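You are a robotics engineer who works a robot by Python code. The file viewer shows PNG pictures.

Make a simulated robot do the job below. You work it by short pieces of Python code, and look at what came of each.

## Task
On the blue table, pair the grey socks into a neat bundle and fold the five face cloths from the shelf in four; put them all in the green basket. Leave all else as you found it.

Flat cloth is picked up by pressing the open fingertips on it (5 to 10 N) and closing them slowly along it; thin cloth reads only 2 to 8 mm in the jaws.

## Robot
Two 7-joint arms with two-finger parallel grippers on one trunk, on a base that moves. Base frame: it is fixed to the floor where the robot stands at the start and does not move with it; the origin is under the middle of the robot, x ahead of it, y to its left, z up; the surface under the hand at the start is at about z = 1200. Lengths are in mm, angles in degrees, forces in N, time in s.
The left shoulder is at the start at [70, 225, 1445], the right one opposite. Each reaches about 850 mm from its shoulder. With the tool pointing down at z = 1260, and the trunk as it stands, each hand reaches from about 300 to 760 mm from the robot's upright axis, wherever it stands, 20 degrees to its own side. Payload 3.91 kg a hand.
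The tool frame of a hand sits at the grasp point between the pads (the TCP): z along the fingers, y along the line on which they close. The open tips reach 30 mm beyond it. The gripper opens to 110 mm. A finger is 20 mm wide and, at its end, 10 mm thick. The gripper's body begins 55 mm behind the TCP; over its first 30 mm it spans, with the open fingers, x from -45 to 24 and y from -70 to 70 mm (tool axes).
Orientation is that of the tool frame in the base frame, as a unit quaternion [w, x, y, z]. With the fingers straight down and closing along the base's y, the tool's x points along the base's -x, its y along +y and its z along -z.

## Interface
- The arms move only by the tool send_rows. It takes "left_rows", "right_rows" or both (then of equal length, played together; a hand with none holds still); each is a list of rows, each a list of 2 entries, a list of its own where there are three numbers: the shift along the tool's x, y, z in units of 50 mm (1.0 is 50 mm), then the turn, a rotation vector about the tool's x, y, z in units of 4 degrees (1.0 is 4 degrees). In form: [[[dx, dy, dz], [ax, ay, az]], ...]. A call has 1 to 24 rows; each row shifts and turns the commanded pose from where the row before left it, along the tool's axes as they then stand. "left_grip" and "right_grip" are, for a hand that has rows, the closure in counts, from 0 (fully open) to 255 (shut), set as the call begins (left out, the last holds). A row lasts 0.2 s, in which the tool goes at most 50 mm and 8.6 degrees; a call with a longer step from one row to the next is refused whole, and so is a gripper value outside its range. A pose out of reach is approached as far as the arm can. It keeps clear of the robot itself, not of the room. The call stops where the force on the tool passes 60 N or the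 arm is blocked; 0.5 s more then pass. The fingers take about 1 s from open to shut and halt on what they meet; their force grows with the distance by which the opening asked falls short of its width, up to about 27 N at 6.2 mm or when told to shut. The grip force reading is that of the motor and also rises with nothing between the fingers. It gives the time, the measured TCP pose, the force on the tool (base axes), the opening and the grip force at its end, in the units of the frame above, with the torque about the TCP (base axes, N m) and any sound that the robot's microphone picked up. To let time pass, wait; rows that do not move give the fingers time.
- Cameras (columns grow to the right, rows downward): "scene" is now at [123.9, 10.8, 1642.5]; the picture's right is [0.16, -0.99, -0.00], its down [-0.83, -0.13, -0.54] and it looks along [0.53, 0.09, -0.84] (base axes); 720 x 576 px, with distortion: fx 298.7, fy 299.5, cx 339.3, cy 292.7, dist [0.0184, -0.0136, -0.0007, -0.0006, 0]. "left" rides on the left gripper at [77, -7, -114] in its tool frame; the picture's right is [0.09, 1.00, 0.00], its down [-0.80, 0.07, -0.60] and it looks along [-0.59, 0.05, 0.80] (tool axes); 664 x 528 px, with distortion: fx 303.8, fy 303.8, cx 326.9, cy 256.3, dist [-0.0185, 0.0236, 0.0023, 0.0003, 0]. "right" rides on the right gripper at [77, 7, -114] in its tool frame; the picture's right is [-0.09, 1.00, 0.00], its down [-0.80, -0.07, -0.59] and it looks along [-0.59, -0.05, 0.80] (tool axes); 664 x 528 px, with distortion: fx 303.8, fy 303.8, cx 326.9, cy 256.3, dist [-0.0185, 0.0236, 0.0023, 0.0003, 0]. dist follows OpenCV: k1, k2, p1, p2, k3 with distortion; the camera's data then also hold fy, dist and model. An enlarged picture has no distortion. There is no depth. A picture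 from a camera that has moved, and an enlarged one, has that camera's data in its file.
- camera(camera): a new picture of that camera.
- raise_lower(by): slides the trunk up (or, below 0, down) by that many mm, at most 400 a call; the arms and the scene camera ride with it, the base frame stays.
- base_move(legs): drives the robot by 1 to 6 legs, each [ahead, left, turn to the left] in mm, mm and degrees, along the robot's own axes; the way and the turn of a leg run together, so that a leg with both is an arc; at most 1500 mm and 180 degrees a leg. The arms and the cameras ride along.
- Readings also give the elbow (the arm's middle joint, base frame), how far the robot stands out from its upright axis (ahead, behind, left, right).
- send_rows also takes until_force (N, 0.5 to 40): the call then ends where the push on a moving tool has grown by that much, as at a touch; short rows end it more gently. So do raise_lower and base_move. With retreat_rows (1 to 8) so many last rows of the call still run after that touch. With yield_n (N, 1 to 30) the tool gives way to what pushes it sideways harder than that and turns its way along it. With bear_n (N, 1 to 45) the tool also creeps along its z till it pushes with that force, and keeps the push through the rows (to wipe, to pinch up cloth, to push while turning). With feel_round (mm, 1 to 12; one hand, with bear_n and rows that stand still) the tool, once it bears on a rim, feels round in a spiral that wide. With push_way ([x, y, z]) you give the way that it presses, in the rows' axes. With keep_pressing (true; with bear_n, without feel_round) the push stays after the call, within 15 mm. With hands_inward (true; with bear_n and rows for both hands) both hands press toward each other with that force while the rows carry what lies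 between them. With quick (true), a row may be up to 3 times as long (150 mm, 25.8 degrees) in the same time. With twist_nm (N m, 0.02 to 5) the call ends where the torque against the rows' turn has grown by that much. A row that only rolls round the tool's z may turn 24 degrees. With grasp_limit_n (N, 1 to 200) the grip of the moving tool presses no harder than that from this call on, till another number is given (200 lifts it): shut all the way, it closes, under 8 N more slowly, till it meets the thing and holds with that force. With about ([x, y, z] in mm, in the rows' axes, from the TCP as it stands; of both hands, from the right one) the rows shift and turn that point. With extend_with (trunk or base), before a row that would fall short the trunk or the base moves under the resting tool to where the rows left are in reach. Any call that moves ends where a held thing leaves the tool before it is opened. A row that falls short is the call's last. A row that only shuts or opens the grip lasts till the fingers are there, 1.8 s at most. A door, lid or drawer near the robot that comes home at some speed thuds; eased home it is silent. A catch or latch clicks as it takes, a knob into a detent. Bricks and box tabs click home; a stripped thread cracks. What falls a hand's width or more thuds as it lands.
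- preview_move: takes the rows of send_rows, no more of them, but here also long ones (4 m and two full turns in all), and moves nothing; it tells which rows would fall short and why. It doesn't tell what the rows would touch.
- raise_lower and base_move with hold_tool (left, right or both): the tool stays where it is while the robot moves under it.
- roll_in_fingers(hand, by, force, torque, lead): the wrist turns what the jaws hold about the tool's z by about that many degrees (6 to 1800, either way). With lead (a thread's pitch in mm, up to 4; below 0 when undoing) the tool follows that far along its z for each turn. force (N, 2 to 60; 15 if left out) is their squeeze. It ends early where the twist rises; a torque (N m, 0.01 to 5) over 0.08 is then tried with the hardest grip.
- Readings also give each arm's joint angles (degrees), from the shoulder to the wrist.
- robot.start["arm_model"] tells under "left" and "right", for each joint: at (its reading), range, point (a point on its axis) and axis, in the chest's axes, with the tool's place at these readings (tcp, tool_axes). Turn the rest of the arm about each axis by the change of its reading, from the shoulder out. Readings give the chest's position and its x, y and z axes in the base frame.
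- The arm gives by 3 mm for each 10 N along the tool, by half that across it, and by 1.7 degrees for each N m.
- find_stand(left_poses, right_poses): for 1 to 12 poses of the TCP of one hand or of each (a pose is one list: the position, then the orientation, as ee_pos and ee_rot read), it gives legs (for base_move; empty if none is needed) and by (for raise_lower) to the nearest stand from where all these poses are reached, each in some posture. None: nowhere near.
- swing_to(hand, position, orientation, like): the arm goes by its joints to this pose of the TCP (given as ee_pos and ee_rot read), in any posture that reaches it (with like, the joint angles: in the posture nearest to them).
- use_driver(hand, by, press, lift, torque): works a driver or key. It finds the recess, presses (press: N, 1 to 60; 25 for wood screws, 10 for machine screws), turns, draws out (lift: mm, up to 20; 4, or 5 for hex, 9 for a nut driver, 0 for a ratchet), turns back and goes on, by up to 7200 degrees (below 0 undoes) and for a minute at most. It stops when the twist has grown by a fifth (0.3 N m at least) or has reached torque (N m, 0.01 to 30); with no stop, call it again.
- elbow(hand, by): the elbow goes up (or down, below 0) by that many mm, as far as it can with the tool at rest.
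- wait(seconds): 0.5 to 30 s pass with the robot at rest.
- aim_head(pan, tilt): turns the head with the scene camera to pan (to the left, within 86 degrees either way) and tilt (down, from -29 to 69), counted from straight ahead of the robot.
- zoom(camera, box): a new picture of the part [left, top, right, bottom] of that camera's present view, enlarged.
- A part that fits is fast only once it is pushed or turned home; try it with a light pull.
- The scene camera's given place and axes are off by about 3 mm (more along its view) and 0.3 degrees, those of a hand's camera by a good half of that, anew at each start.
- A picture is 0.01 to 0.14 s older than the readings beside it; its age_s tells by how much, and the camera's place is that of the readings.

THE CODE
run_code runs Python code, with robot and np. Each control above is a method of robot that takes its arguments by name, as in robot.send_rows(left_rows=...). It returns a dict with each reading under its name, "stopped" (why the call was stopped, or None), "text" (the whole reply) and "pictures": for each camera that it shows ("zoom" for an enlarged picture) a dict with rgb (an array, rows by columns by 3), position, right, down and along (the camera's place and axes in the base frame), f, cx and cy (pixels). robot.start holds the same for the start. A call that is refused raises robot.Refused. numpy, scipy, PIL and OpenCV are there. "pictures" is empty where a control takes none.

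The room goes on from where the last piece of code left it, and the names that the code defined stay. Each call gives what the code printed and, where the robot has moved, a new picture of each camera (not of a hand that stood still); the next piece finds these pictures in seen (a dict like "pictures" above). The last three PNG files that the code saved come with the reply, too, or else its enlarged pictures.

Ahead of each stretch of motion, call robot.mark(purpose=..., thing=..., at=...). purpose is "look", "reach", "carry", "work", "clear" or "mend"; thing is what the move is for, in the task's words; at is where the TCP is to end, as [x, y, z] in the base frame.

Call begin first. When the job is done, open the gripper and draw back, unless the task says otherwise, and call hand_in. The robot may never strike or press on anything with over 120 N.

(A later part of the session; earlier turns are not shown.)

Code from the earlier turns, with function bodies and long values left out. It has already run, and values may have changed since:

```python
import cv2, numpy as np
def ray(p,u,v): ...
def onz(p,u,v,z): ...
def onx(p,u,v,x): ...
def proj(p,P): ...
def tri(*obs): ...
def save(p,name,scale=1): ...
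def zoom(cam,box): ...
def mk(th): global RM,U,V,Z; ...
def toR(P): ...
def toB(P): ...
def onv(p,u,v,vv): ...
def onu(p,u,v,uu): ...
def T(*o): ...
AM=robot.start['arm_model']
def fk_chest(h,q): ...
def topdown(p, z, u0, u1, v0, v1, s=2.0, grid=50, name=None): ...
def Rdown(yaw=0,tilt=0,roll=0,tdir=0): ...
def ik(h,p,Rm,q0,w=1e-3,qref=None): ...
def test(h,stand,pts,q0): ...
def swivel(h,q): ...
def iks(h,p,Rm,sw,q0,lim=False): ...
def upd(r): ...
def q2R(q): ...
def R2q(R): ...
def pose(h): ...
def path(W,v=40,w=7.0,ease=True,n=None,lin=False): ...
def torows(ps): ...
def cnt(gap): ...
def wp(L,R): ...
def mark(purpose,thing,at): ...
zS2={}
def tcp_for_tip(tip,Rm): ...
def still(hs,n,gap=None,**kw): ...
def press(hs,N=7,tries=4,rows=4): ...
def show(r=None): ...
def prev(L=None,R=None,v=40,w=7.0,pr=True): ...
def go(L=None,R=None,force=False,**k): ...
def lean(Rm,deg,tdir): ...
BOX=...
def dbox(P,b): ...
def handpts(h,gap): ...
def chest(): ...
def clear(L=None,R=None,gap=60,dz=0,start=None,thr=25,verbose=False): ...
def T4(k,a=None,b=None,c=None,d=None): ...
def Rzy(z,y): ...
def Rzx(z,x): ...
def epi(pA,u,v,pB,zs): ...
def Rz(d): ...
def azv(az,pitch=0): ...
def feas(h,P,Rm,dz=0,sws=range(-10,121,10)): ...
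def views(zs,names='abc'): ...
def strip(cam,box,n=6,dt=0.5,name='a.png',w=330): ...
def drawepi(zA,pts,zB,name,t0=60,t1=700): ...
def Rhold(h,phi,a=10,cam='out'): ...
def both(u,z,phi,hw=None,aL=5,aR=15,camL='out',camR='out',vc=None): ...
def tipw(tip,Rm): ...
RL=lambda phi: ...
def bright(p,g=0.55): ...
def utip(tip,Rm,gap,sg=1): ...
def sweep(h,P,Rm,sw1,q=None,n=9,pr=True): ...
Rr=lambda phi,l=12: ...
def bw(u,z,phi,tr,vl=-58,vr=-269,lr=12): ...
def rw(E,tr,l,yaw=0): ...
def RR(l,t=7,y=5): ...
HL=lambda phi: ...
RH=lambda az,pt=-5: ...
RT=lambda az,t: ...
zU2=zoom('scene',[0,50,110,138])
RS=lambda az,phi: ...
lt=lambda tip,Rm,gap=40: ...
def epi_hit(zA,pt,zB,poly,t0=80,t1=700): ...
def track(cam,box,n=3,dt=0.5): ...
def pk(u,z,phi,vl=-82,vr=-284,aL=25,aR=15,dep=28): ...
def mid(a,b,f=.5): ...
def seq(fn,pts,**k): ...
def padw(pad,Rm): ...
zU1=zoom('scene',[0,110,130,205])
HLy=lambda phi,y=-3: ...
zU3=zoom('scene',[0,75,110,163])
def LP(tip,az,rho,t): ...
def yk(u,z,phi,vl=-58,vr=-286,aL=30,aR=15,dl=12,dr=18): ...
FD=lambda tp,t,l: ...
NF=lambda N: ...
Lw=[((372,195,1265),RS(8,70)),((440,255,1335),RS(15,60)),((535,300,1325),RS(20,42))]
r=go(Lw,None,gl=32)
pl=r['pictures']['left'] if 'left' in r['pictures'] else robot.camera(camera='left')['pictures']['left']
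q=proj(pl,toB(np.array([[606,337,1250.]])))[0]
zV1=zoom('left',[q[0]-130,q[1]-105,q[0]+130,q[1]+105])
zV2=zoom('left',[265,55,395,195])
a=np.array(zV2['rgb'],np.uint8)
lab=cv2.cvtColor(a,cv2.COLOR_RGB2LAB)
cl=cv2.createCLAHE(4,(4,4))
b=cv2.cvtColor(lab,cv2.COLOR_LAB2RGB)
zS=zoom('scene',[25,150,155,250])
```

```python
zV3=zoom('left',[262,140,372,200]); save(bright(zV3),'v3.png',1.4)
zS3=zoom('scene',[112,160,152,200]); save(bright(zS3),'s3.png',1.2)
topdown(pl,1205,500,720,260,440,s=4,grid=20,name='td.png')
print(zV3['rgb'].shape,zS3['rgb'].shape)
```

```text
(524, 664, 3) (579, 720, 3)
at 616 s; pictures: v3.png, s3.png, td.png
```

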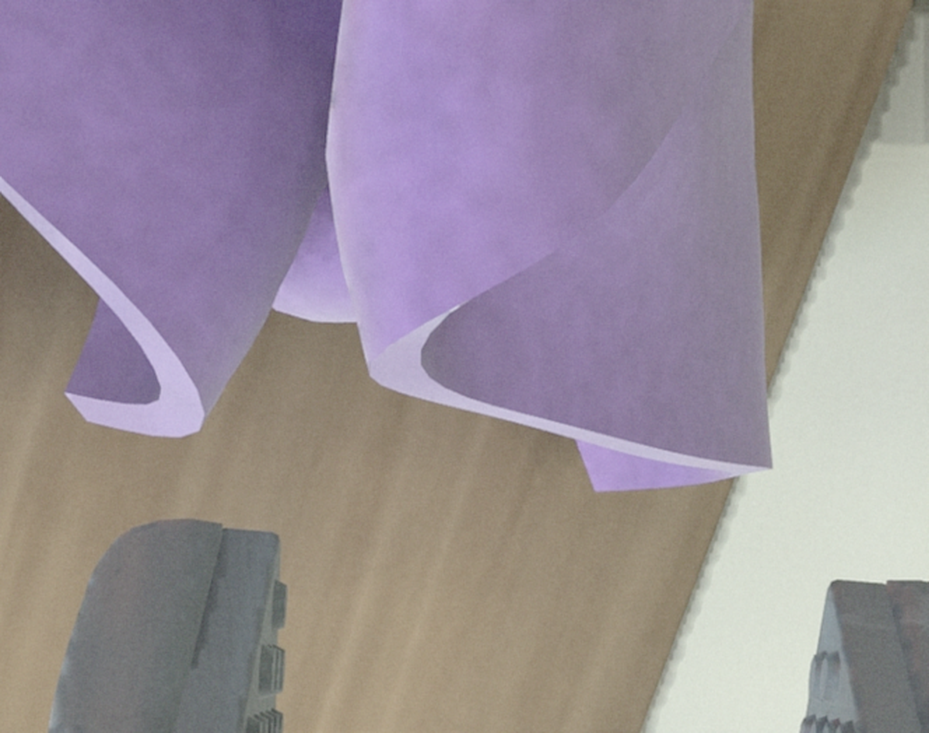

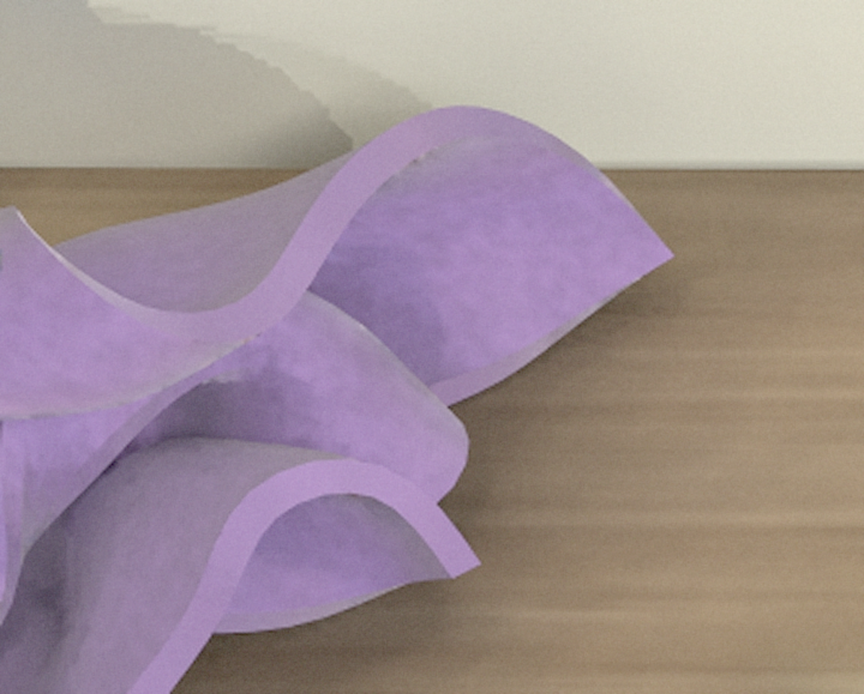

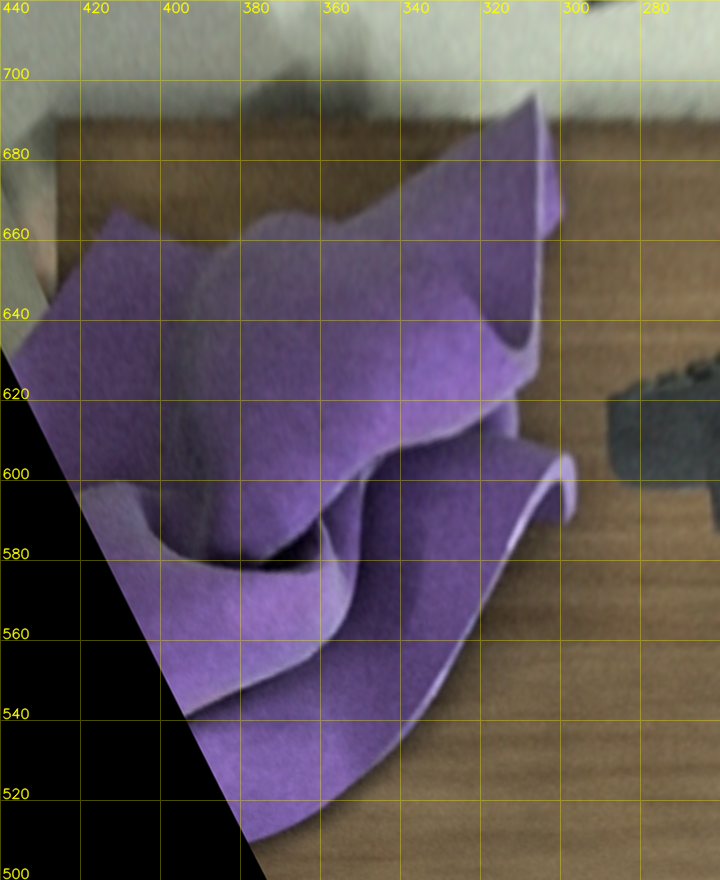

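```python
sA=lambda pts:[(x/1.2,y/1.2) for x,y in pts]; sB=lambda pts:[(x/1.4,y/1.4) for x,y in pts]
Fa=sA([(150,690),(185,645),(220,570),(240,530),(262,503),(295,484),(337,476),(378,484),(415,505),(445,540),(467,572)])
Fb=sB([(0,185),(100,288),(150,342),(178,392),(175,418),(130,417),(75,408)])
for p_ in Fa: print('F',np.round(np.array(p_)*1.2),epi_hit(zS3,p_,zV3,Fb,600,1300))
Ka=sA([(200,322),(270,305),(312,245),(352,182),(405,138),(460,118),(530,127),(600,173),(675,257)])
Kb=sB([(440,320),(398,360),(420,385),(560,425),(700,457),(765,468),(740,476),(598,491)])
for p_ in Ka: print('K',np.round(np.array(p_)*1.2),epi_hit(zS3,p_,zV3,Kb,600,1300))
print(T((zS3,675/1.2,257/1.2),(zV3,598/1.4,491/1.4)),T((zS3,467/1.2,572/1.2),(zV3,75/1.4,408/1.4)))
drawepi(zS3,[Ka[i] for i in (0,2,3,4,5,7,8)],zV3,'e',600,1300)
```

```text
F [150. 690.] (array([ 559.,  321., 1211.]), np.float64(103.1))
F [185. 645.] (array([ 566.,  318., 1213.]), np.float64(35.5))
F [220. 570.] (array([ 575.,  313., 1219.]), np.float64(0.6))
F [240. 530.] (array([ 579.,  311., 1222.]), np.float64(0.5))
F [262. 503.] (array([ 583.,  308., 1223.]), np.float64(0.8))
F [295. 484.] (array([ 586.,  305., 1224.]), np.float64(1.0))
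F [337. 476.] (array([ 589.,  302., 1223.]), np.float64(6.1))
F [378. 484.] (array([ 594.,  300., 1218.]), np.float64(10.1))
F [415. 505.] (array([ 597.,  300., 1213.]), np.float64(0.6))
F [445. 540.] (array([ 596.,  298., 1208.]), np.float64(0.3))
F [467. 572.] (array([ 603.,  304., 1197.]), np.float64(0.3))
K [200. 322.] (array([ 598.,  313., 1240.]), np.float64(1.1))
K [270. 305.] (array([ 609.,  311., 1235.]), np.float64(0.5))
K [312. 245.] (array([ 622.,  311., 1235.]), np.float64(0.4))
K [352. 182.] (array([ 636.,  311., 1236.]), np.float64(1.1))
K [405. 138.] (array([ 647.,  309., 1235.]), np.float64(0.7))
K [460. 118.] (array([ 662.,  310., 1229.]), np.float64(0.5))
K [530. 127.] (array([ 671.,  307., 1222.]), np.float64(0.2))
K [600. 173.] (array([ 678.,  306., 1210.]), np.float64(0.6))
K [675. 257.] (array([ 679.,  304., 1196.]), np.float64(0.6))
(array([ 671.8,  298. , 1200.9]), [0.4, 0.4]) (array([ 593.2,  296.4, 1203.5]), [0.8, 0.8])
at 616 s; pictures: e1.png, e2.png
```

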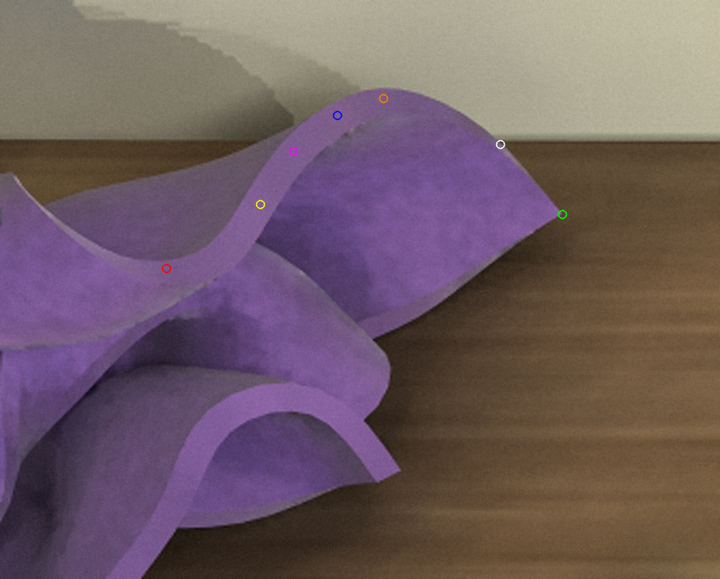

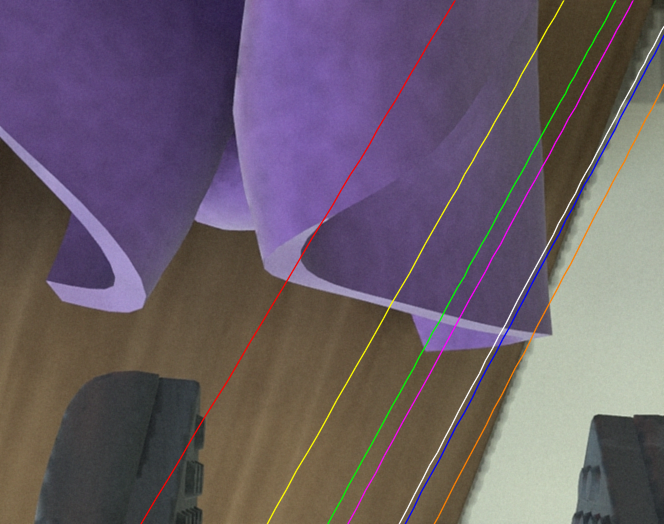

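```python
print(AM['left']['range'])
FL=np.diag([-1.,-1,1])
for az in (55,65,75,85):
  for phi in (50,56):
    Rm=RS(az,phi)
    P=np.array([581,312,1222.])-30*Rm[:,2]
    print(az,phi,'std',feas('left',P,Rm,sws=(0,30,60,90)))
    print(az,phi,'flip',feas('left',P,Rm@FL,sws=(0,30,60,90)))
e2pts=sA([(455,578),(400,588),(330,615),(270,630),(215,633)])
for p_ in e2pts: print(toR(onz(zS3,*p_,1201)).round(0))
print(BOX)
```

```text
[[-66.0, 170.0], [-23.0, 147.0], [-147.0, 147.0], [2.0, 144.0], [-84.0, 84.0], [-115.0, 115.0], [-172.0, 172.0]]
55 50 std [(0, [47, 13, -9, 63, 66, -64, -104]), (30, [43, 31, -24, 72, 31, -80, -59]), (60, [58, 43, -38, 67, -54, -74, 26]), (90, [81, 46, -76, 62, -68, -54, 56])]
55 50 flip [(0, [47, 13, -9, 63, 66, -64, 76]), (30, [43, 31, -24, 72, 31, -81, 121]), (60, [58, 43, -38, 67, -54, -74, -154]), (90, [81, 46, -76, 62, -68, -54, -124])]
55 56 std [(0, [43, 12, -8, 66, 64, -56, -103]), (30, [42, 30, -28, 72, 46, -74, -69]), (60, [52, 45, -40, 74, -35, -77, 14]), (90, [79, 48, -77, 67, -63, -60, 55])]
55 56 flip [(0, [43, 12, -8, 66, 64, -56, 77]), (30, [42, 30, -28, 72, 46, -75, 111]), (60, [52, 45, -40, 74, -35, -77, -166]), (90, [79, 48, -77, 67, -63, -60, -125])]
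65 50 std [(0, [55, 12, -15, 50, 73, -63, -99]), (30, [52, 27, -34, 60, 51, -83, -67]), (60, [63, 37, -40, 58, -56, -82, 33]), (90, [81, 37, -72, 50, -74, -61, 62])]
65 50 flip [(0, [55, 12, -15, 50, 73, -63, 81]), (30, [52, 27, -34, 60, 51, -83, 113]), (60, [63, 37, -40, 58, -56, -82, -147]), (90, [81, 37, -72, 50, -74, -61, -118])]
65 56 std [(0, [52, 11, -15, 52, 74, -55, -98]), (30, [51, 25, -37, 58, 61, -77, -73]), (60, [57, 40, -43, 66, -35, -85, 20]), (90, [79, 39, -73, 54, -71, -67, 63])]
65 56 flip [(0, [52, 11, -15, 52, 74, -55, 82]), (30, [51, 25, -37, 58, 62, -77, 107]), (60, [57, 40, -43, 66, -35, -85, -160]), (90, [79, 39, -73, 54, -71, -67, -117])]
75 50 std [(0, [63, 12, -26, 34, 73, -69, -84]), (30, [60, 23, -42, 46, 56, -86, -61]), (60, [67, 32, -41, 48, -52, -88, 36]), (90, [81, 29, -64, 35, -72, -71, 61])]
75 50 flip [(0, [63, 12, -26, 34, 73, -68, 96]), (30, [60, 23, -42, 46, 56, -86, 118]), (60, [67, 32, -41, 48, -52, -88, -144]), (90, [81, 29, -64, 35, -72, -71, -118])]
75 56 std [(0, [62, 10, -26, 34, 76, -62, -84]), (30, [60, 21, -46, 43, 64, -82, -66]), (60, [62, 34, -45, 56, -33, -91, 23]), (90, [79, 29, -66, 38, -70, -75, 63])]
75 56 flip [(0, [62, 10, -26, 34, 76, -62, 96]), (30, [60, 21, -46, 43, 64, -82, 114]), (60, [62, 34, -45, 56, -33, -91, -157]), (90, [79, 29, -67, 38, -70, -75, -116])]
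85 50 std [(0, [70, 12, -41, 21, 59, -80, -59]), (30, [67, 19, -48, 33, 46, -90, -45]), (60, [71, 26, -42, 37, -40, -92, 31]), (90, [80, 22, -54, 22, -58, -82, 50])]
85 50 flip [(0, [70, 12, -41, 21, 59, -80, 121]), (30, [67, 19, -48, 33, 46, -90, 135]), (60, [71, 26, -42, 37, -40, -92, -149]), (90, [80, 22, -54, 22, -58, -82, -130])]
85 56 std [(0, [70, 11, -45, 19, 61, -78, -57]), (30, [67, 17, -53, 30, 52, -88, -46]), (60, [67, 28, -48, 43, -24, -94, 21]), (90, [79, 22, -58, 25, -57, -84, 52])]
85 56 flip [(0, [69, 11, -45, 19, 61, -78, 123]), (30, [67, 17, -53, 30, 52, -88, 134]), (60, [67, 28, -48, 43, -24, -94, -159]), (90, [79, 22, -58, 25, -57, -84, -128])]
[ 596.  301. 1201.]
[ 594.  307. 1201.]
[ 588.  315. 1201.]
[ 585.  322. 1201.]
[ 584.  329. 1201.]
{'shelf': ((466, -401, 1180), (698, 421, 1200)), 'table': ((320, -405, 770), (698, 57, 800)), 'cab': ((256, -1300, 0), (698, -435, 882)), 'wall': ((698, -2000, 0), (900, 900, 2500)), 'lwall': ((-500, 421, 0), (900, 600, 2500)), 'frame': ((380, 403, 0), (460, 430, 2100)), 'knob': ((283, 355, 1045), (343, 421, 1108)), 'bF': ((450, 66, 690), (457, 419, 861)), 'bB': ((687, 66, 690), (695, 419, 861)), 'bR': ((450, 66, 690), (695, 73, 861)), 'bL': ((450, 413, 690), (695, 420, 861)), 'bfloor': ((436, 58, 670), (695, 420, 698)), 'brR': ((520, -375, 1160), (698, -347, 1180)), 'brL': ((520, 367, 1160), (698, 395, 1180))}
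at 616 s; pictures: none, as the robot has not moved
```

```python
def RF(az,phi,roll=-180): return RS(az,phi)@Rz(roll)
Rg=RF(72,54,-180); print(Rg.round(2)); print(RF(72,54,-172).round(2))
def fgrip(Q,Rm,g,back=0):
    yu=Rm[:,1]*np.sign(Rm[2,1])
    return (np.array(Q,float)+g/2*yu-(30+back)*Rm[:,2],Rm)
for ro in (-172,-188):
    Rm=RF(72,54,ro); print(ro,'x',Rm[:,0].round(2))
Rg=RF(72,54,-188) if RF(72,54,-188)[2,0]>0 else RF(72,54,-172)
pre=fgrip((585,320,1211),Rg,20,45); print(pre[0])
Lp=[((545,285,1322),RF(35,44,-60)),((556,270,1300),RF(55,49,-125)),pre]
print(prev(Lp,None)); clear(Lp+[fgrip((585,320,1211),Rg,20,0)],None,gap=20,thr=50)
```

```text
[[ 0.9 -0.2  0.2]
 [-0.3 -0.6  0.8]
 [-0.  -0.8 -0.6]]
[[ 0.9 -0.3  0.2]
 [-0.4 -0.5  0.8]
 [-0.1 -0.8 -0.6]]
-172 x [ 0.9 -0.4 -0.1]
-188 x [ 1.  -0.2  0.1]
[ 566.7  268.3 1263.1]
True
left ikerr 0.0 N 35 j4min 59 j4max 82 j6min -95 end [ 56.  34. -43.  59.  14. -88. 166.] {('fing', 'shelf'): (2, 34), ('body', 'shelf'): (6, 34), ('cam', 'wall'): (48, 34), ('cam', 'frame'): (34, 0)}
at 616 s; pictures: scene
```

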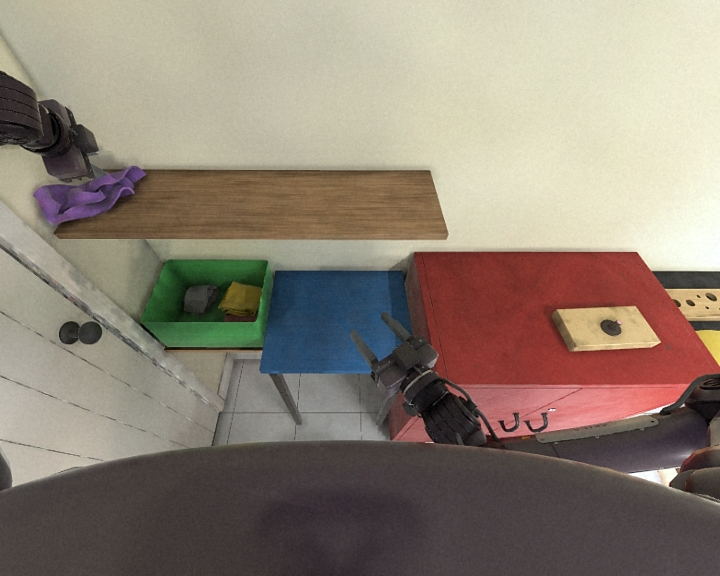

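```python
Rg=RF(72,53,175)
pre=fgrip((585,320,1211),Rg,20,45); print(pre[0])
Lp=[((540,285,1318),RF(36,45,58)),((553,272,1295),RF(55,49,118)),pre]
print(prev(Lp,None)); clear(Lp,None,gap=20,thr=50); clear(Lp+[fgrip((585,320,1211),Rg,20,0)],None,gap=20,thr=50)
pa=path(wp(Lp,None),40,7,False); print(len(pa['left']))
idx=np.linspace(0,len(pa['left'])-1,25).round().astype(int)
print(robot.preview_move(left_rows=torows([pa['left'][i] for i in idx]))['text'])
```

```text
[ 567.5  269.  1264.1]
True
left ikerr 0.0 N 22 j4min 42 j4max 76 j6min -56 end [  95.   27. -102.   42.  -83.  -43.  -90.] {('fing', 'shelf'): (29, 21), ('body', 'shelf'): (37, 21), ('cam', 'frame'): (34, 0)}
left ikerr 0.0 N 24 j4min 35 j4max 76 j6min -55 end [  93.   26. -109.   35.  -74.  -36.  -95.] {('fing', 'shelf'): (2, 23), ('body', 'shelf'): (10, 23), ('cam', 'wall'): (47, 23), ('cam', 'frame'): (34, 0)}
22
every row is in reach
at 616 s; pictures: scene
```

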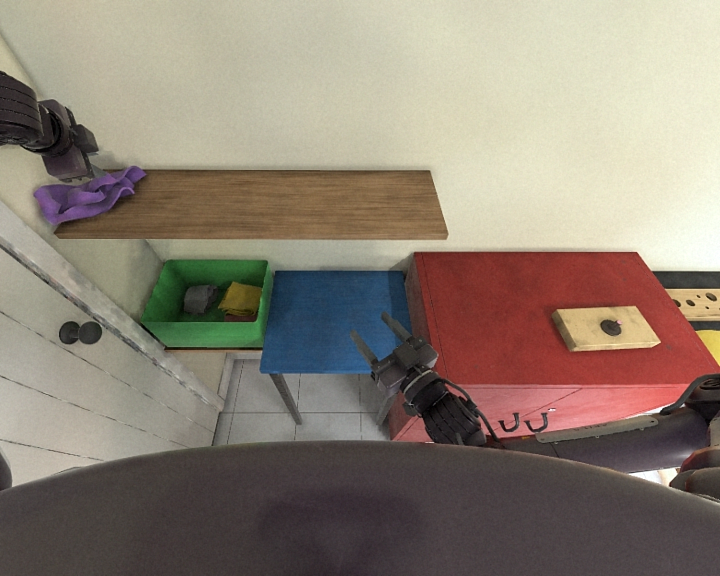

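```python
mark('reach','purple face cloth',fgrip((585,320,1211),Rg,20,0)[0])
r=go(Lp,None,gl=22)
pl=robot.camera(camera='left')['pictures']['left']
q=proj(pl,toB(np.array([[585,318,1220.]])))[0]; print(q)
zW1=zoom('left',[q[0]-85,q[1]-70,q[0]+85,q[1]+80]); save(bright(zW1),'w1.png',1.4)
```

```text
t 621.2 stopped: None | sound: []
  left [ 566.5  269.2 1265. ] z [0.25, 0.75, -0.61] y [-0.1, -0.6, -0.79] F [-1.6  0.6 -1.6] gap 22.4 gf 0.1 q [95, 29, -99, 45, -84, -45, -89] elb [ 225.  173. 1463.]
  right [ 268.7 -249.3 1133.7] z [0.84, 0.54, -0.09] y [-0.54, 0.84, -0.0] F [-2.   0.9  0.5] gap 63.9 gf 0.0 q [41, 55, -118, 124, 65, -10, 33] elb [  71. -641. 1297.]
[333.8 184.2]
at 621 s; pictures: scene, left, w1.png
```

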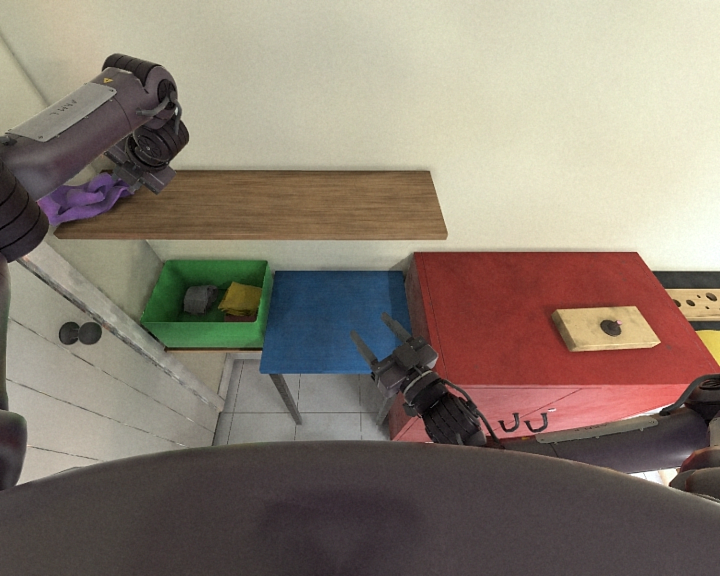

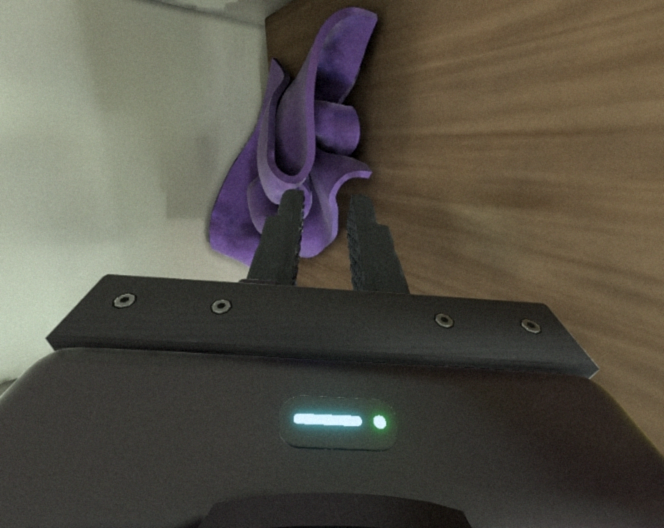

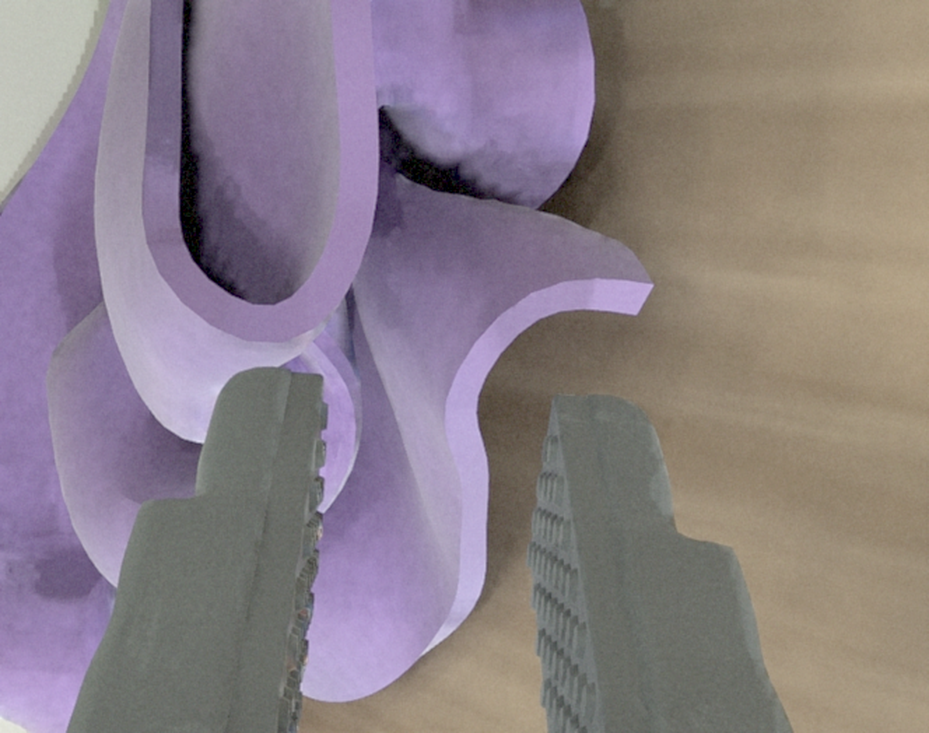

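```python
Fw=sB([(430,650),(465,605),(473,540),(474,470),(463,420),(470,370),(497,325),(540,300),(590,293),(644,298)])
for p_ in Fa: print('F',np.round(np.array(p_)*1.2),epi_hit(zS3,p_,zW1,Fw,600,1300))
print('corner',T((zS3,467/1.2,572/1.2),(zW1,644/1.4,298/1.4),(zV3,75/1.4,408/1.4)))
for p_ in Fw[1:]: print('Fw',np.round(np.array(p_)*1.4),epi_hit(zW1,p_,zV3,sB([(-150,40)])+Fb,100,400))
Kw=sB([(165,0),(160,150),(163,235),(190,290),(235,317),(275,322),(320,300),(350,245),(358,150),(355,0)])
for p_ in Ka[:4]: print('K',np.round(np.array(p_)*1.2),epi_hit(zS3,p_,zW1,Kw,600,1300))
for p_ in Kw[1:8]: print('Kw',np.round(np.array(p_)*1.4),epi_hit(zW1,p_,zV3,sB([(680,130),(620,195),(550,250),(490,285)])+Kb[:5],100,400))
# bulge of the upper flap
Bw=sB([(100,200),(110,320),(140,395),(175,435),(205,442)])
for p_ in Bw: print('Bw',np.round(np.array(p_)*1.4),epi_hit(zW1,p_,zV2,[(243,430),(232,400),(224,340),(231,250),(222,210),(200,140),(175,20)],100,400))
```

```text
F [150. 690.] (array([ 583.,  343., 1192.]), np.float64(0.6))
F [185. 645.] (array([ 585.,  335., 1199.]), np.float64(0.6))
F [220. 570.] (array([ 586.,  323., 1210.]), np.float64(0.5))
F [240. 530.] (array([ 587.,  317., 1216.]), np.float64(0.4))
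F [262. 503.] (array([ 588.,  313., 1219.]), np.float64(0.7))
F [295. 484.] (array([ 590.,  308., 1221.]), np.float64(0.2))
F [337. 476.] (array([ 592.,  303., 1221.]), np.float64(0.9))
F [378. 484.] (array([ 593.,  299., 1219.]), np.float64(0.5))
F [415. 505.] (array([ 593.,  296., 1216.]), np.float64(0.4))
F [445. 540.] (array([ 592.,  295., 1211.]), np.float64(3.5))
F [467. 572.] (array([ 592.,  295., 1206.]), np.float64(24.9))
corner (array([ 591.5,  296.9, 1206. ]), [2.3, 2.2, 1.0])
Fw [465. 605.] (array([ 547.,  322., 1217.]), np.float64(39.3))
Fw [473. 540.] (array([ 557.,  323., 1216.]), np.float64(0.5))
Fw [474. 470.] (array([ 569.,  316., 1221.]), np.float64(0.4))
Fw [463. 420.] (array([ 577.,  310., 1228.]), np.float64(0.7))
Fw [470. 370.] (array([ 584.,  306., 1229.]), np.float64(14.4))
Fw [497. 325.] (array([ 589.,  306., 1225.]), np.float64(25.2))
Fw [540. 300.] (array([ 592.,  304., 1220.]), np.float64(11.6))
Fw [590. 293.] (array([ 593.,  300., 1216.]), np.float64(0.3))
Fw [644. 298.] (array([ 592.,  298., 1208.]), np.float64(0.8))
K [200. 322.] (array([ 609.,  323., 1232.]), np.float64(5.8))
K [270. 305.] (array([ 610.,  312., 1235.]), np.float64(32.4))
K [312. 245.] (array([ 610.,  301., 1244.]), np.float64(28.7))
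K [352. 182.] (array([ 610.,  291., 1253.]), np.float64(21.9))
Kw [160. 150.] (array([ 610.,  316., 1264.]), np.float64(1.1))
Kw [163. 235.] (array([ 600.,  334., 1255.]), np.float64(0.4))
Kw [190. 290.] (array([ 594.,  328., 1255.]), np.float64(0.4))
Kw [235. 317.] (array([ 591.,  323., 1252.]), np.float64(0.5))
Kw [275. 322.] (array([ 591.,  320., 1249.]), np.float64(0.5))
Kw [320. 300.] (array([ 593.,  316., 1244.]), np.float64(0.5))
Kw [350. 245.] (array([ 599.,  317., 1239.]), np.float64(0.5))
Bw [100. 200.] (array([ 605.,  325., 1267.]), np.float64(156.1))
Bw [110. 320.] (array([ 588.,  351., 1255.]), np.float64(112.0))
Bw [140. 395.] (array([ 579.,  348., 1253.]), np.float64(61.4))
Bw [175. 435.] (array([ 573.,  345., 1250.]), np.float64(21.2))
Bw [205. 442.] (array([ 572.,  345., 1245.]), np.float64(0.0))
at 621 s; pictures: none, as the robot has not moved
```

```python
Rg=RF(75,53,175)
d=np.array([np.cos(np.radians(75)),np.sin(np.radians(75)),0])
Q=np.array([581,322,1209.7])
fin=fgrip(Q,Rg,26)
for nm,P_ in dict(e1=(557,323,1214),e2=(569,316,1219),e3=(577,310,1225),e4=(587,304,1225),e5=(593,300,1215),F=(592,298,1205),u1=(591,323,1250),u2=(593,316,1242),u3=(599,317,1237),b=(572,345,1243),b2=(585,330,1238)).items():
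    print(nm,((np.array(P_)-fin[0])@Rg).round(0))
Lq=[fgrip(Q-30*d+[0,0,6],Rg,26),fgrip(Q-16*d+[0,0,.5],Rg,26),fin]
clear(Lq,None,gap=26,thr=30)
r=go(Lq,None,gl=26,v=10,until_force=7)
zW2=zoom('left',[240,120,420,290]); save(bright(zW2),'w2.png',1.4)
zS4=zoom('scene',[85,155,165,220]); save(bright(zS4),'s4.png',1.2)
```

```text
e1 [-23.  11.  23.]
e2 [-10.  10.  17.]
e3 [-0.  8. 11.]
e4 [11. 11.  8.]
e5 [17. 21. 12.]
F [15. 30. 17.]
u1 [ 12. -20.   9.]
u2 [ 15. -10.   8.]
u3 [21. -7. 13.]
b [-11. -27.  26.]
b2 [  4. -15.  20.]
left ikerr 0.0 N 3 j4min 30 j4max 43 j6min -44 end [  91.   25. -102.   30.  -75.  -42.  -97.] {('fing', 'shelf'): (1, 2), ('body', 'shelf'): (11, 2)}
t 623.8 stopped: None | sound: []
  left [ 576.8  306.8 1238.1] z [0.2, 0.77, -0.6] y [-0.07, -0.6, -0.79] F [-1.4  1.1 -2.1] gap 26.2 gf 0.1 q [91, 25, -101, 30, -76, -42, -97] elb [ 234.  154. 1446.]
  right [ 268.7 -249.1 1133.8] z [0.84, 0.54, -0.09] y [-0.54, 0.84, -0.0] F [-1.4  0.5 -0.6] gap 63.9 gf 0.0 q [41, 55, -118, 124, 65, -10, 33] elb [  71. -641. 1297.]
at 624 s; pictures: scene, left, w2.png, s4.png
```

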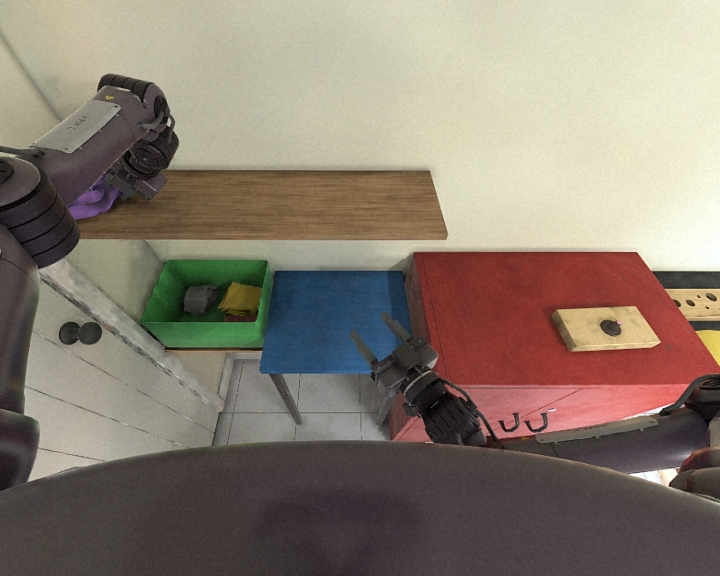

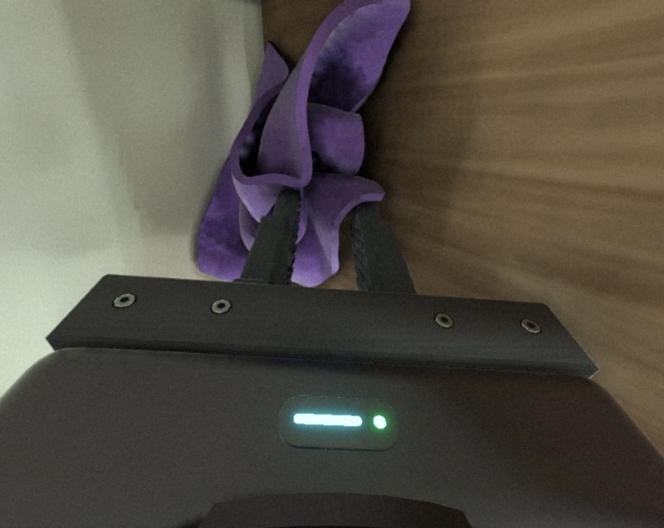

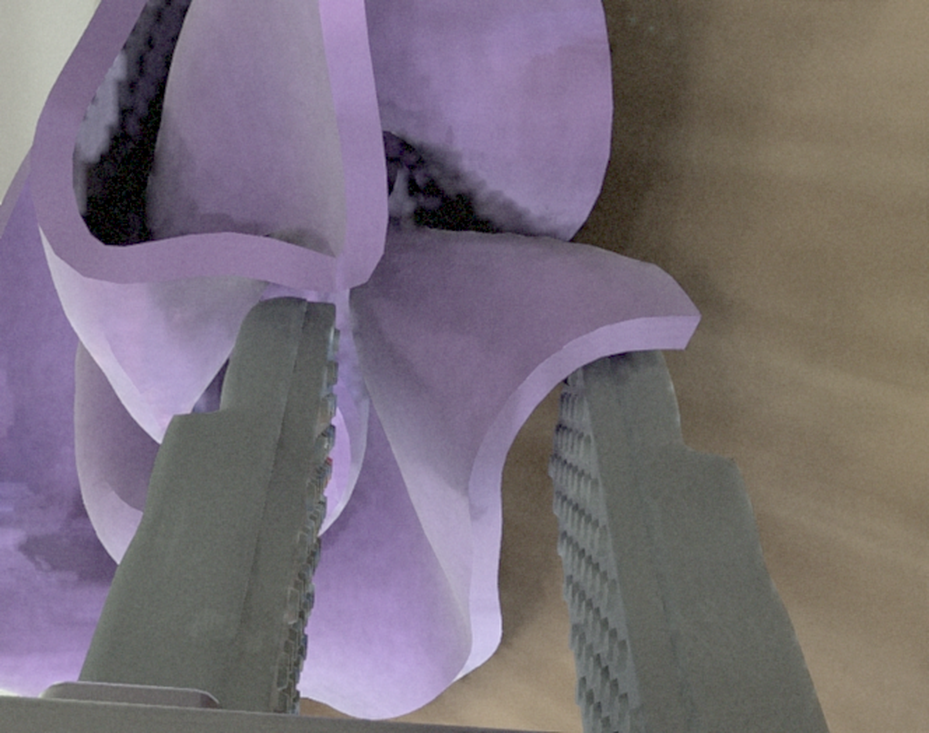

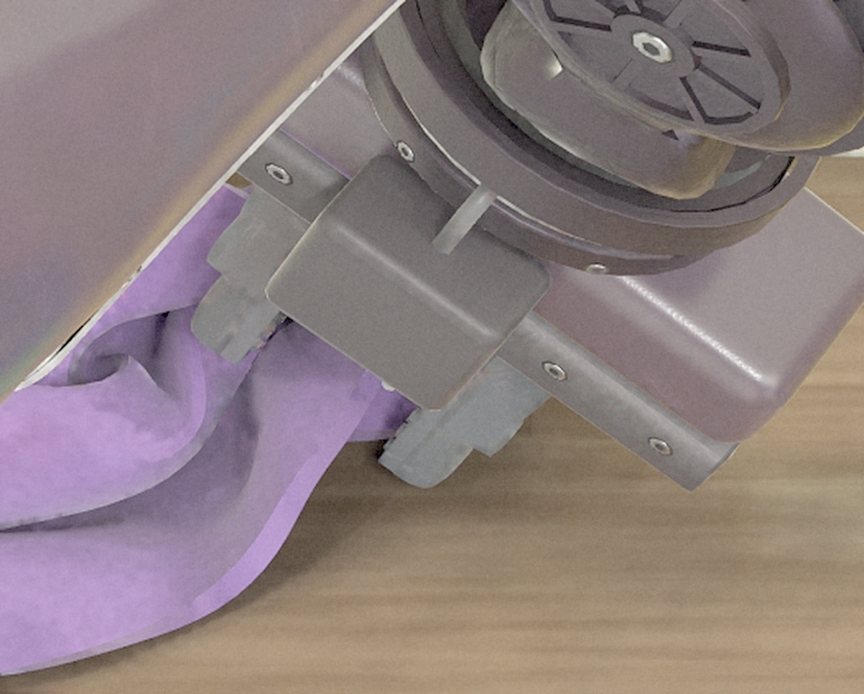

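```python
P0,R0=pose('left')
Fw2=sB([(480,650),(486,580),(484,500),(497,440),(530,390),(575,353),(630,335),(692,333)])
Fs4=sA([(215,600),(255,555),(290,505),(320,445),(350,395),(372,368)])
for p_ in Fw2:
    a,e=epi_hit(zW2,p_,zS4,Fs4,100,300); b,e2=epi_hit(zW2,p_,zV3,sB([(-150,40)])+Fb,100,300); c,e3=epi_hit(zW2,p_,zW1,Fw,100,300)
    print(np.round(np.array(p_)*1.4),((a-P0)@R0).round(0),e,'|',((b-P0)@R0).round(0),e2,'|',((c-P0)@R0).round(0),e3)
print(((T((zW2,700/1.4,316/1.4),(zW1,653/1.4,285/1.4),(zV3,85/1.4,422/1.4))[0]-P0)@R0).round(0),T((zW2,700/1.4,316/1.4),(zW1,653/1.4,285/1.4),(zV3,85/1.4,422/1.4)))
# tips in the scene zoom
for t in ((-10,13,30),(10,13,30),(-10,-13,30),(10,-13,30)):
    X=toB(P0+R0@np.array(t,float))[None]; print(t,(proj(zS4,X)[0]*1.2).round(0),(proj(zW2,X)[0]*1.4).round(0))
```

```text
[480. 650.] [-14.   5.  -1.] 16.2 | [-31.   7.  21.] 1.0 | [-54.  10.  49.] 0.2
[486. 580.] [-9.  4.  7.] 13.9 | [-13.   5.  14.] 0.1 | [-94.  16. 123.] 0.1
[484. 500.] [-4.  4. 16.] 16.5 | [4. 4. 4.] 15.0 | [-81.  14. 138.] 9.1
[497. 440.] [ 0.  6. 23.] 9.5 | [9. 4. 8.] 43.8 | [-27.   9.  69.] 0.0
[530. 390.] [-11.  12.  57.] 4.5 | [14.  7. 12.] 52.9 | [-3. 11. 42.] 0.2
[575. 353.] [11. 14. 26.] 32.8 | [17. 12. 14.] 46.8 | [ 2. 17. 45.] 0.0
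[630. 335.] [13. 20. 27.] 64.8 | [19. 17. 16.] 24.2 | [ 1. 25. 52.] 0.1
[692. 333.] [16. 27. 24.] 100.0 | [15. 27. 25.] 0.4 | [-0. 35. 60.] 0.0
[17. 29. 16.] (array([ 594.7,  298.5, 1206.6]), [5.1, 1.8, 3.6])
(-10, 13, 30) [339. 460.] [544. 485.]
(10, 13, 30) [394. 396.] [566. 346.]
(-10, -13, 30) [206. 371.] [345. 470.]
(10, -13, 30) [263. 307.] [352. 329.]
at 624 s; pictures: none, as the robot has not moved
```

```python
Fs4=sA([(x-38,y+7) for x,y in [(150,630),(215,600),(255,555),(290,505),(320,445),(350,395),(372,368)]])
for p_ in Fs4:
    a,e=epi_hit(zS4,p_,zW2,[(x+8/1.4,y+15/1.4) for x,y in Fw2],600,1100); print(np.round(np.array(p_)*1.2),((a-P0)@R0).round(0),e)
zS5=zoom('scene',[108,180,138,206]); save(bright(zS5),'s5.png',1.0)
```

```text
[112. 637.] [-48.   3.  80.] 33.0
[177. 607.] [-40.   8.  68.] 8.9
[217. 562.] [-32.   9.  56.] 3.4
[252. 512.] [-25.   8.  44.] 2.6
[282. 452.] [-16.   4.  31.] 10.2
[312. 402.] [-9.  4. 19.] 13.7
[334. 375.] [-4.  3. 12.] 11.2
at 624 s; pictures: s5.png
```

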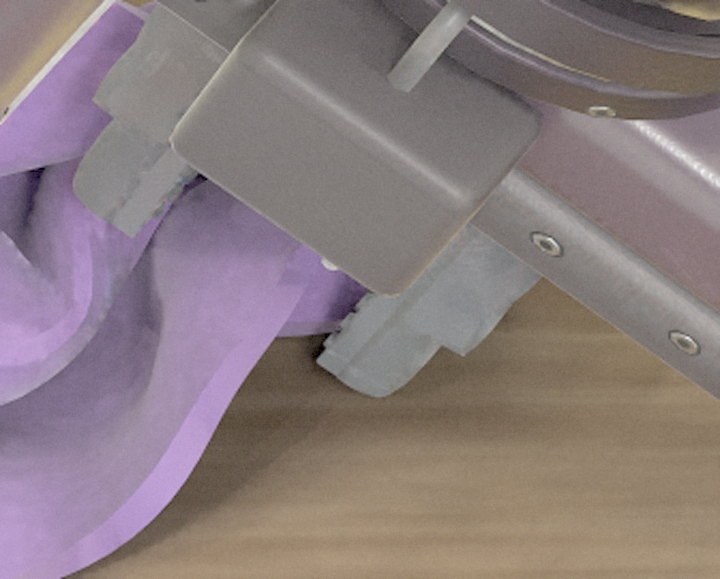

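```python
r=still(['left'],6,gap=0); show(r)
zW3=zoom('left',[240,120,420,290]); save(bright(zW3),'w3.png',1.2)
```

```text
t 625.9 stopped: None | sound: []
  left [ 576.4  307.3 1238.3] z [0.2, 0.77, -0.6] y [-0.07, -0.6, -0.8] F [-1.6  1.2 -2.4] gap 3.7 gf 26.4 q [91, 25, -101, 31, -76, -42, -97] elb [ 233.  156. 1447.]
  right [ 268.7 -249.2 1133.8] z [0.84, 0.54, -0.09] y [-0.54, 0.84, -0.0] F [-1.4  0.4 -0.6] gap 63.9 gf 0.0 q [41, 55, -118, 124, 65, -10, 33] elb [  71. -641. 1297.]
at 626 s; pictures: scene, left, w3.png
```

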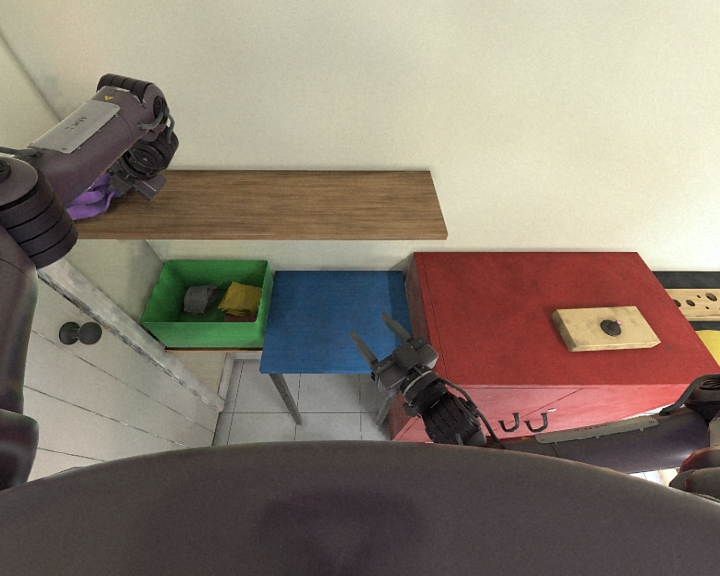

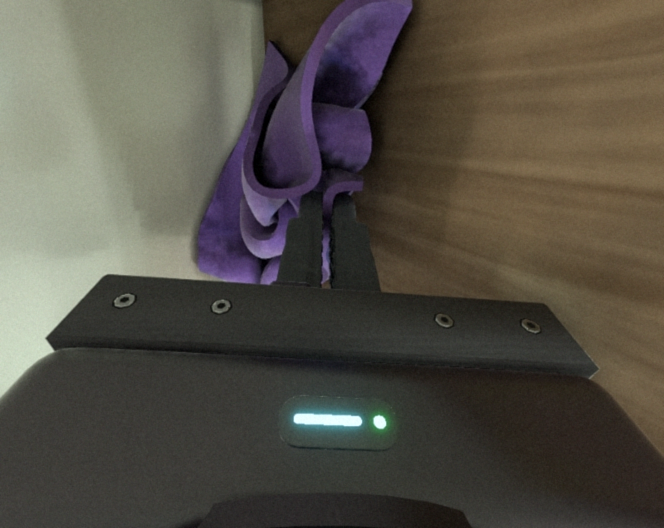

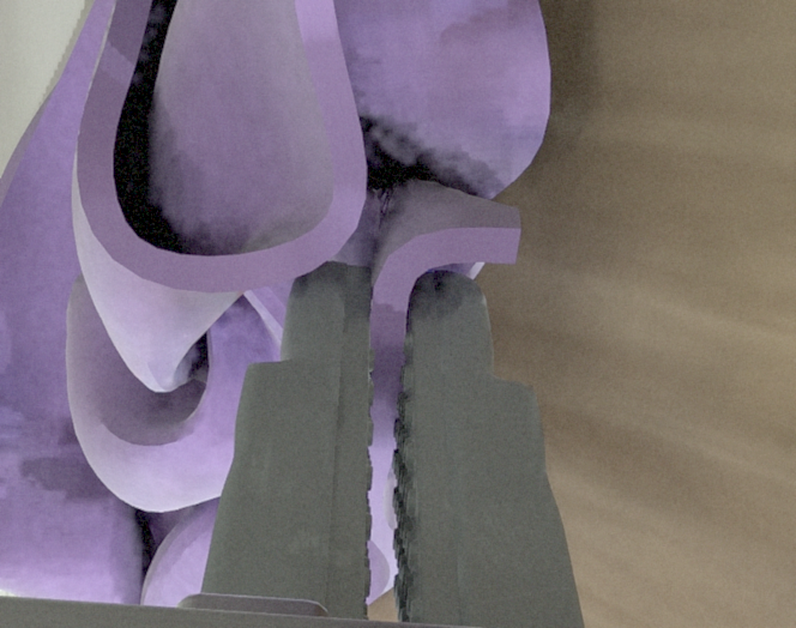

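```python
Lh=[((563,268,1275),RF(70,52,170)),((520,205,1335),RF(48,52,120)),((455,110,1365),RF(22,56,62)),((400,-10,1335),RF(0,64,15)),tipw((400,-135,1270),RS(-14,70))]
Rh=[(pose('right')[0],pose('right')[1])]*3+[((266,-236,1112),mid(pose('right')[1],RH(22))),((264,-218,1088),RH(22))]
print(prev(Lh,None)); clear(Lh,None,gap=4,thr=50)
print(feas('left',*Lh[-1]))
```

```text
True
left ikerr 0.0 N 26 j4min 29 j4max 138 j6min -60 end [ 131.   15. -135.  134.  -47.  -60.   96.] {('fing', 'shelf'): (10, 0), ('body', 'shelf'): (11, 0), ('cam', 'wall'): (43, 0)}
[(-10, [-13, -12, -33, 135, 35, -51, -130]), (0, [-8, -4, -36, 134, 39, -52, -123]), (10, [-3, 5, -39, 134, 42, -54, -115]), (20, [3, 13, -43, 134, 45, -57, -107]), (30, [9, 20, -48, 134, 47, -59, -99]), (40, [15, 28, -54, 134, 47, -61, -90]), (50, [23, 35, -61, 134, 47, -63, -80]), (60, [33, 41, -68, 134, 44, -66, -68]), (70, [44, 46, -77, 134, 38, -67, -53]), (80, [57, 50, -87, 135, 26, -69, -34]), (90, [72, 52, -96, 135, 9, -70, -10]), (100, [87, 50, -104, 135, -12, -70, 17]), (110, [99, 45, -111, 135, -29, -69, 40]), (120, [108, 39, -117, 134, -39, -67, 58])]
at 626 s; pictures: scene
```

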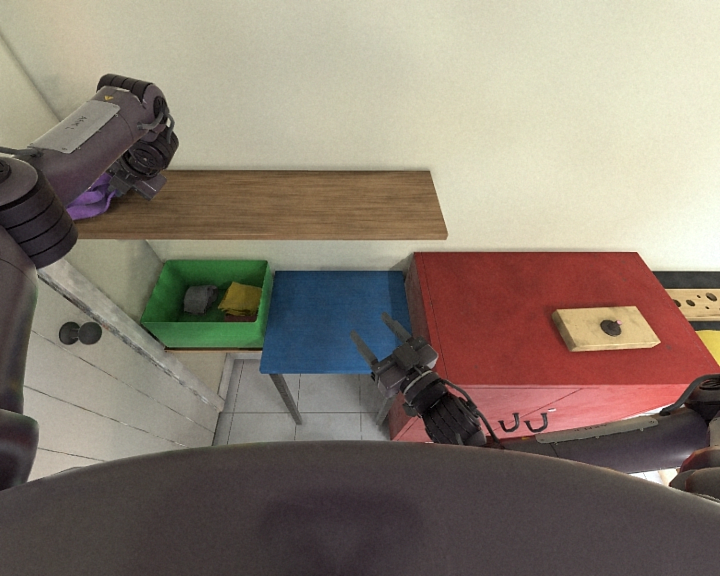

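```python
mark('carry','purple face cloth',(374,-128,1185))
r=go(Lh[:3],None)
```

```text
t 629.6 stopped: None | sound: []
  left [ 453.1  109.5 1365.2] z [0.77, 0.3, -0.56] y [0.57, -0.72, 0.39] F [-0.3  2.  -2.2] gap 3.7 gf 26.0 q [131, 54, -118, 118, -76, -32, 19] elb [ 104.  276. 1561.]
  right [ 268.8 -249.3 1133.7] z [0.84, 0.54, -0.09] y [-0.54, 0.84, -0.0] F [-2.8  0.8  0.1] gap 63.9 gf 0.1 q [41, 55, -118, 124, 65, -10, 33] elb [  72. -641. 1297.]
at 630 s; pictures: scene, left
```

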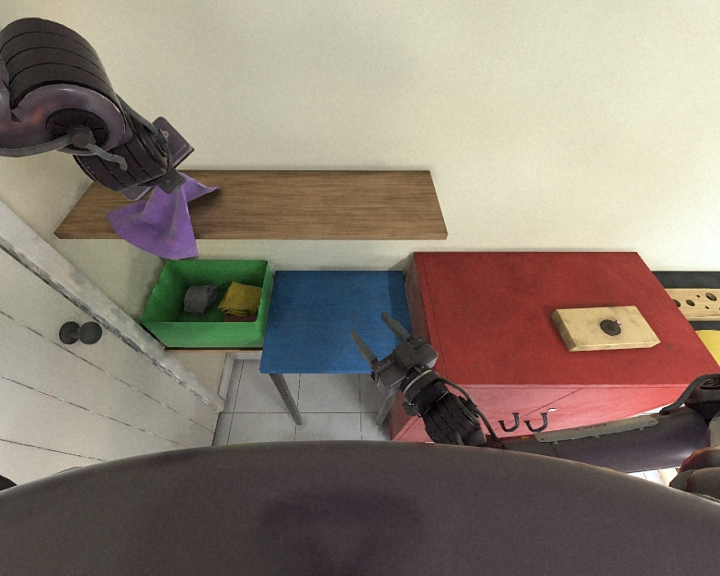

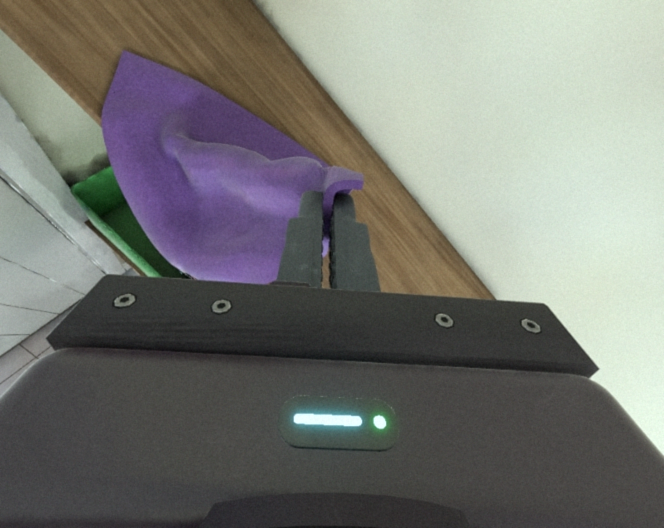

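```python
Rh=[((266,-236,1112),mid(pose('right')[1],RH(22))),((262,-222,1088),RH(22))]
Lh2=[((405,0,1345),RF(0,64,15)),tipw((400,-135,1270),RS(-14,70))]
clear(Lh2,Rh,gap=30,thr=50)
r=go(Lh2,Rh,gr=28)
r=upd(robot.raise_lower(by=-95)); show(r); print(chest())
```

```text
left ikerr 0.0 N 12 j4min 118 j4max 137 j6min -63 end [ 124.   24. -130.  134.  -46.  -63.   84.] {}
right ikerr 0.0 N 12 j4min 114 j4max 124 j6min -10 end [  1.  41. -79. 114.  57.  -4.  18.] {}
t 633.2 stopped: None | sound: []
  left [ 374.6 -128.6 1278.6] z [0.92, -0.22, -0.34] y [0.33, -0.08, 0.94] F [ 0.2  1.2 -2.1] gap 3.1 gf 24.7 q [110, 36, -119, 134, -42, -67, 63] elb [ 193.  209. 1522.]
  right [ 261.5 -222.7 1087.8] z [0.92, 0.38, -0.09] y [-0.38, 0.93, 0.0] F [-1.8  1.1  1.5] gap 27.9 gf 0.1 q [21, 41, -103, 112, 72, -11, 24] elb [  37. -587. 1218.]
t 634.9 stopped: None | sound: []
  left [ 374.  -127.6 1184.2] z [0.91, -0.22, -0.34] y [0.33, -0.08, 0.94] F [-0.1  2.  -2.2] gap 3.1 gf 24.8 q [110, 37, -119, 134, -42, -67, 63] elb [ 192.  211. 1427.]
  right [ 261.3 -222.1  994. ] z [0.92, 0.38, -0.09] y [-0.38, 0.93, 0.0] F [0.1 1.4 1.5] gap 27.9 gf 0.1 q [21, 41, -103, 112, 72, -11, 24] elb [  38. -586. 1123.]
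[-111.8 -180.4 1348.8]
at 635 s; pictures: scene, right, left
```

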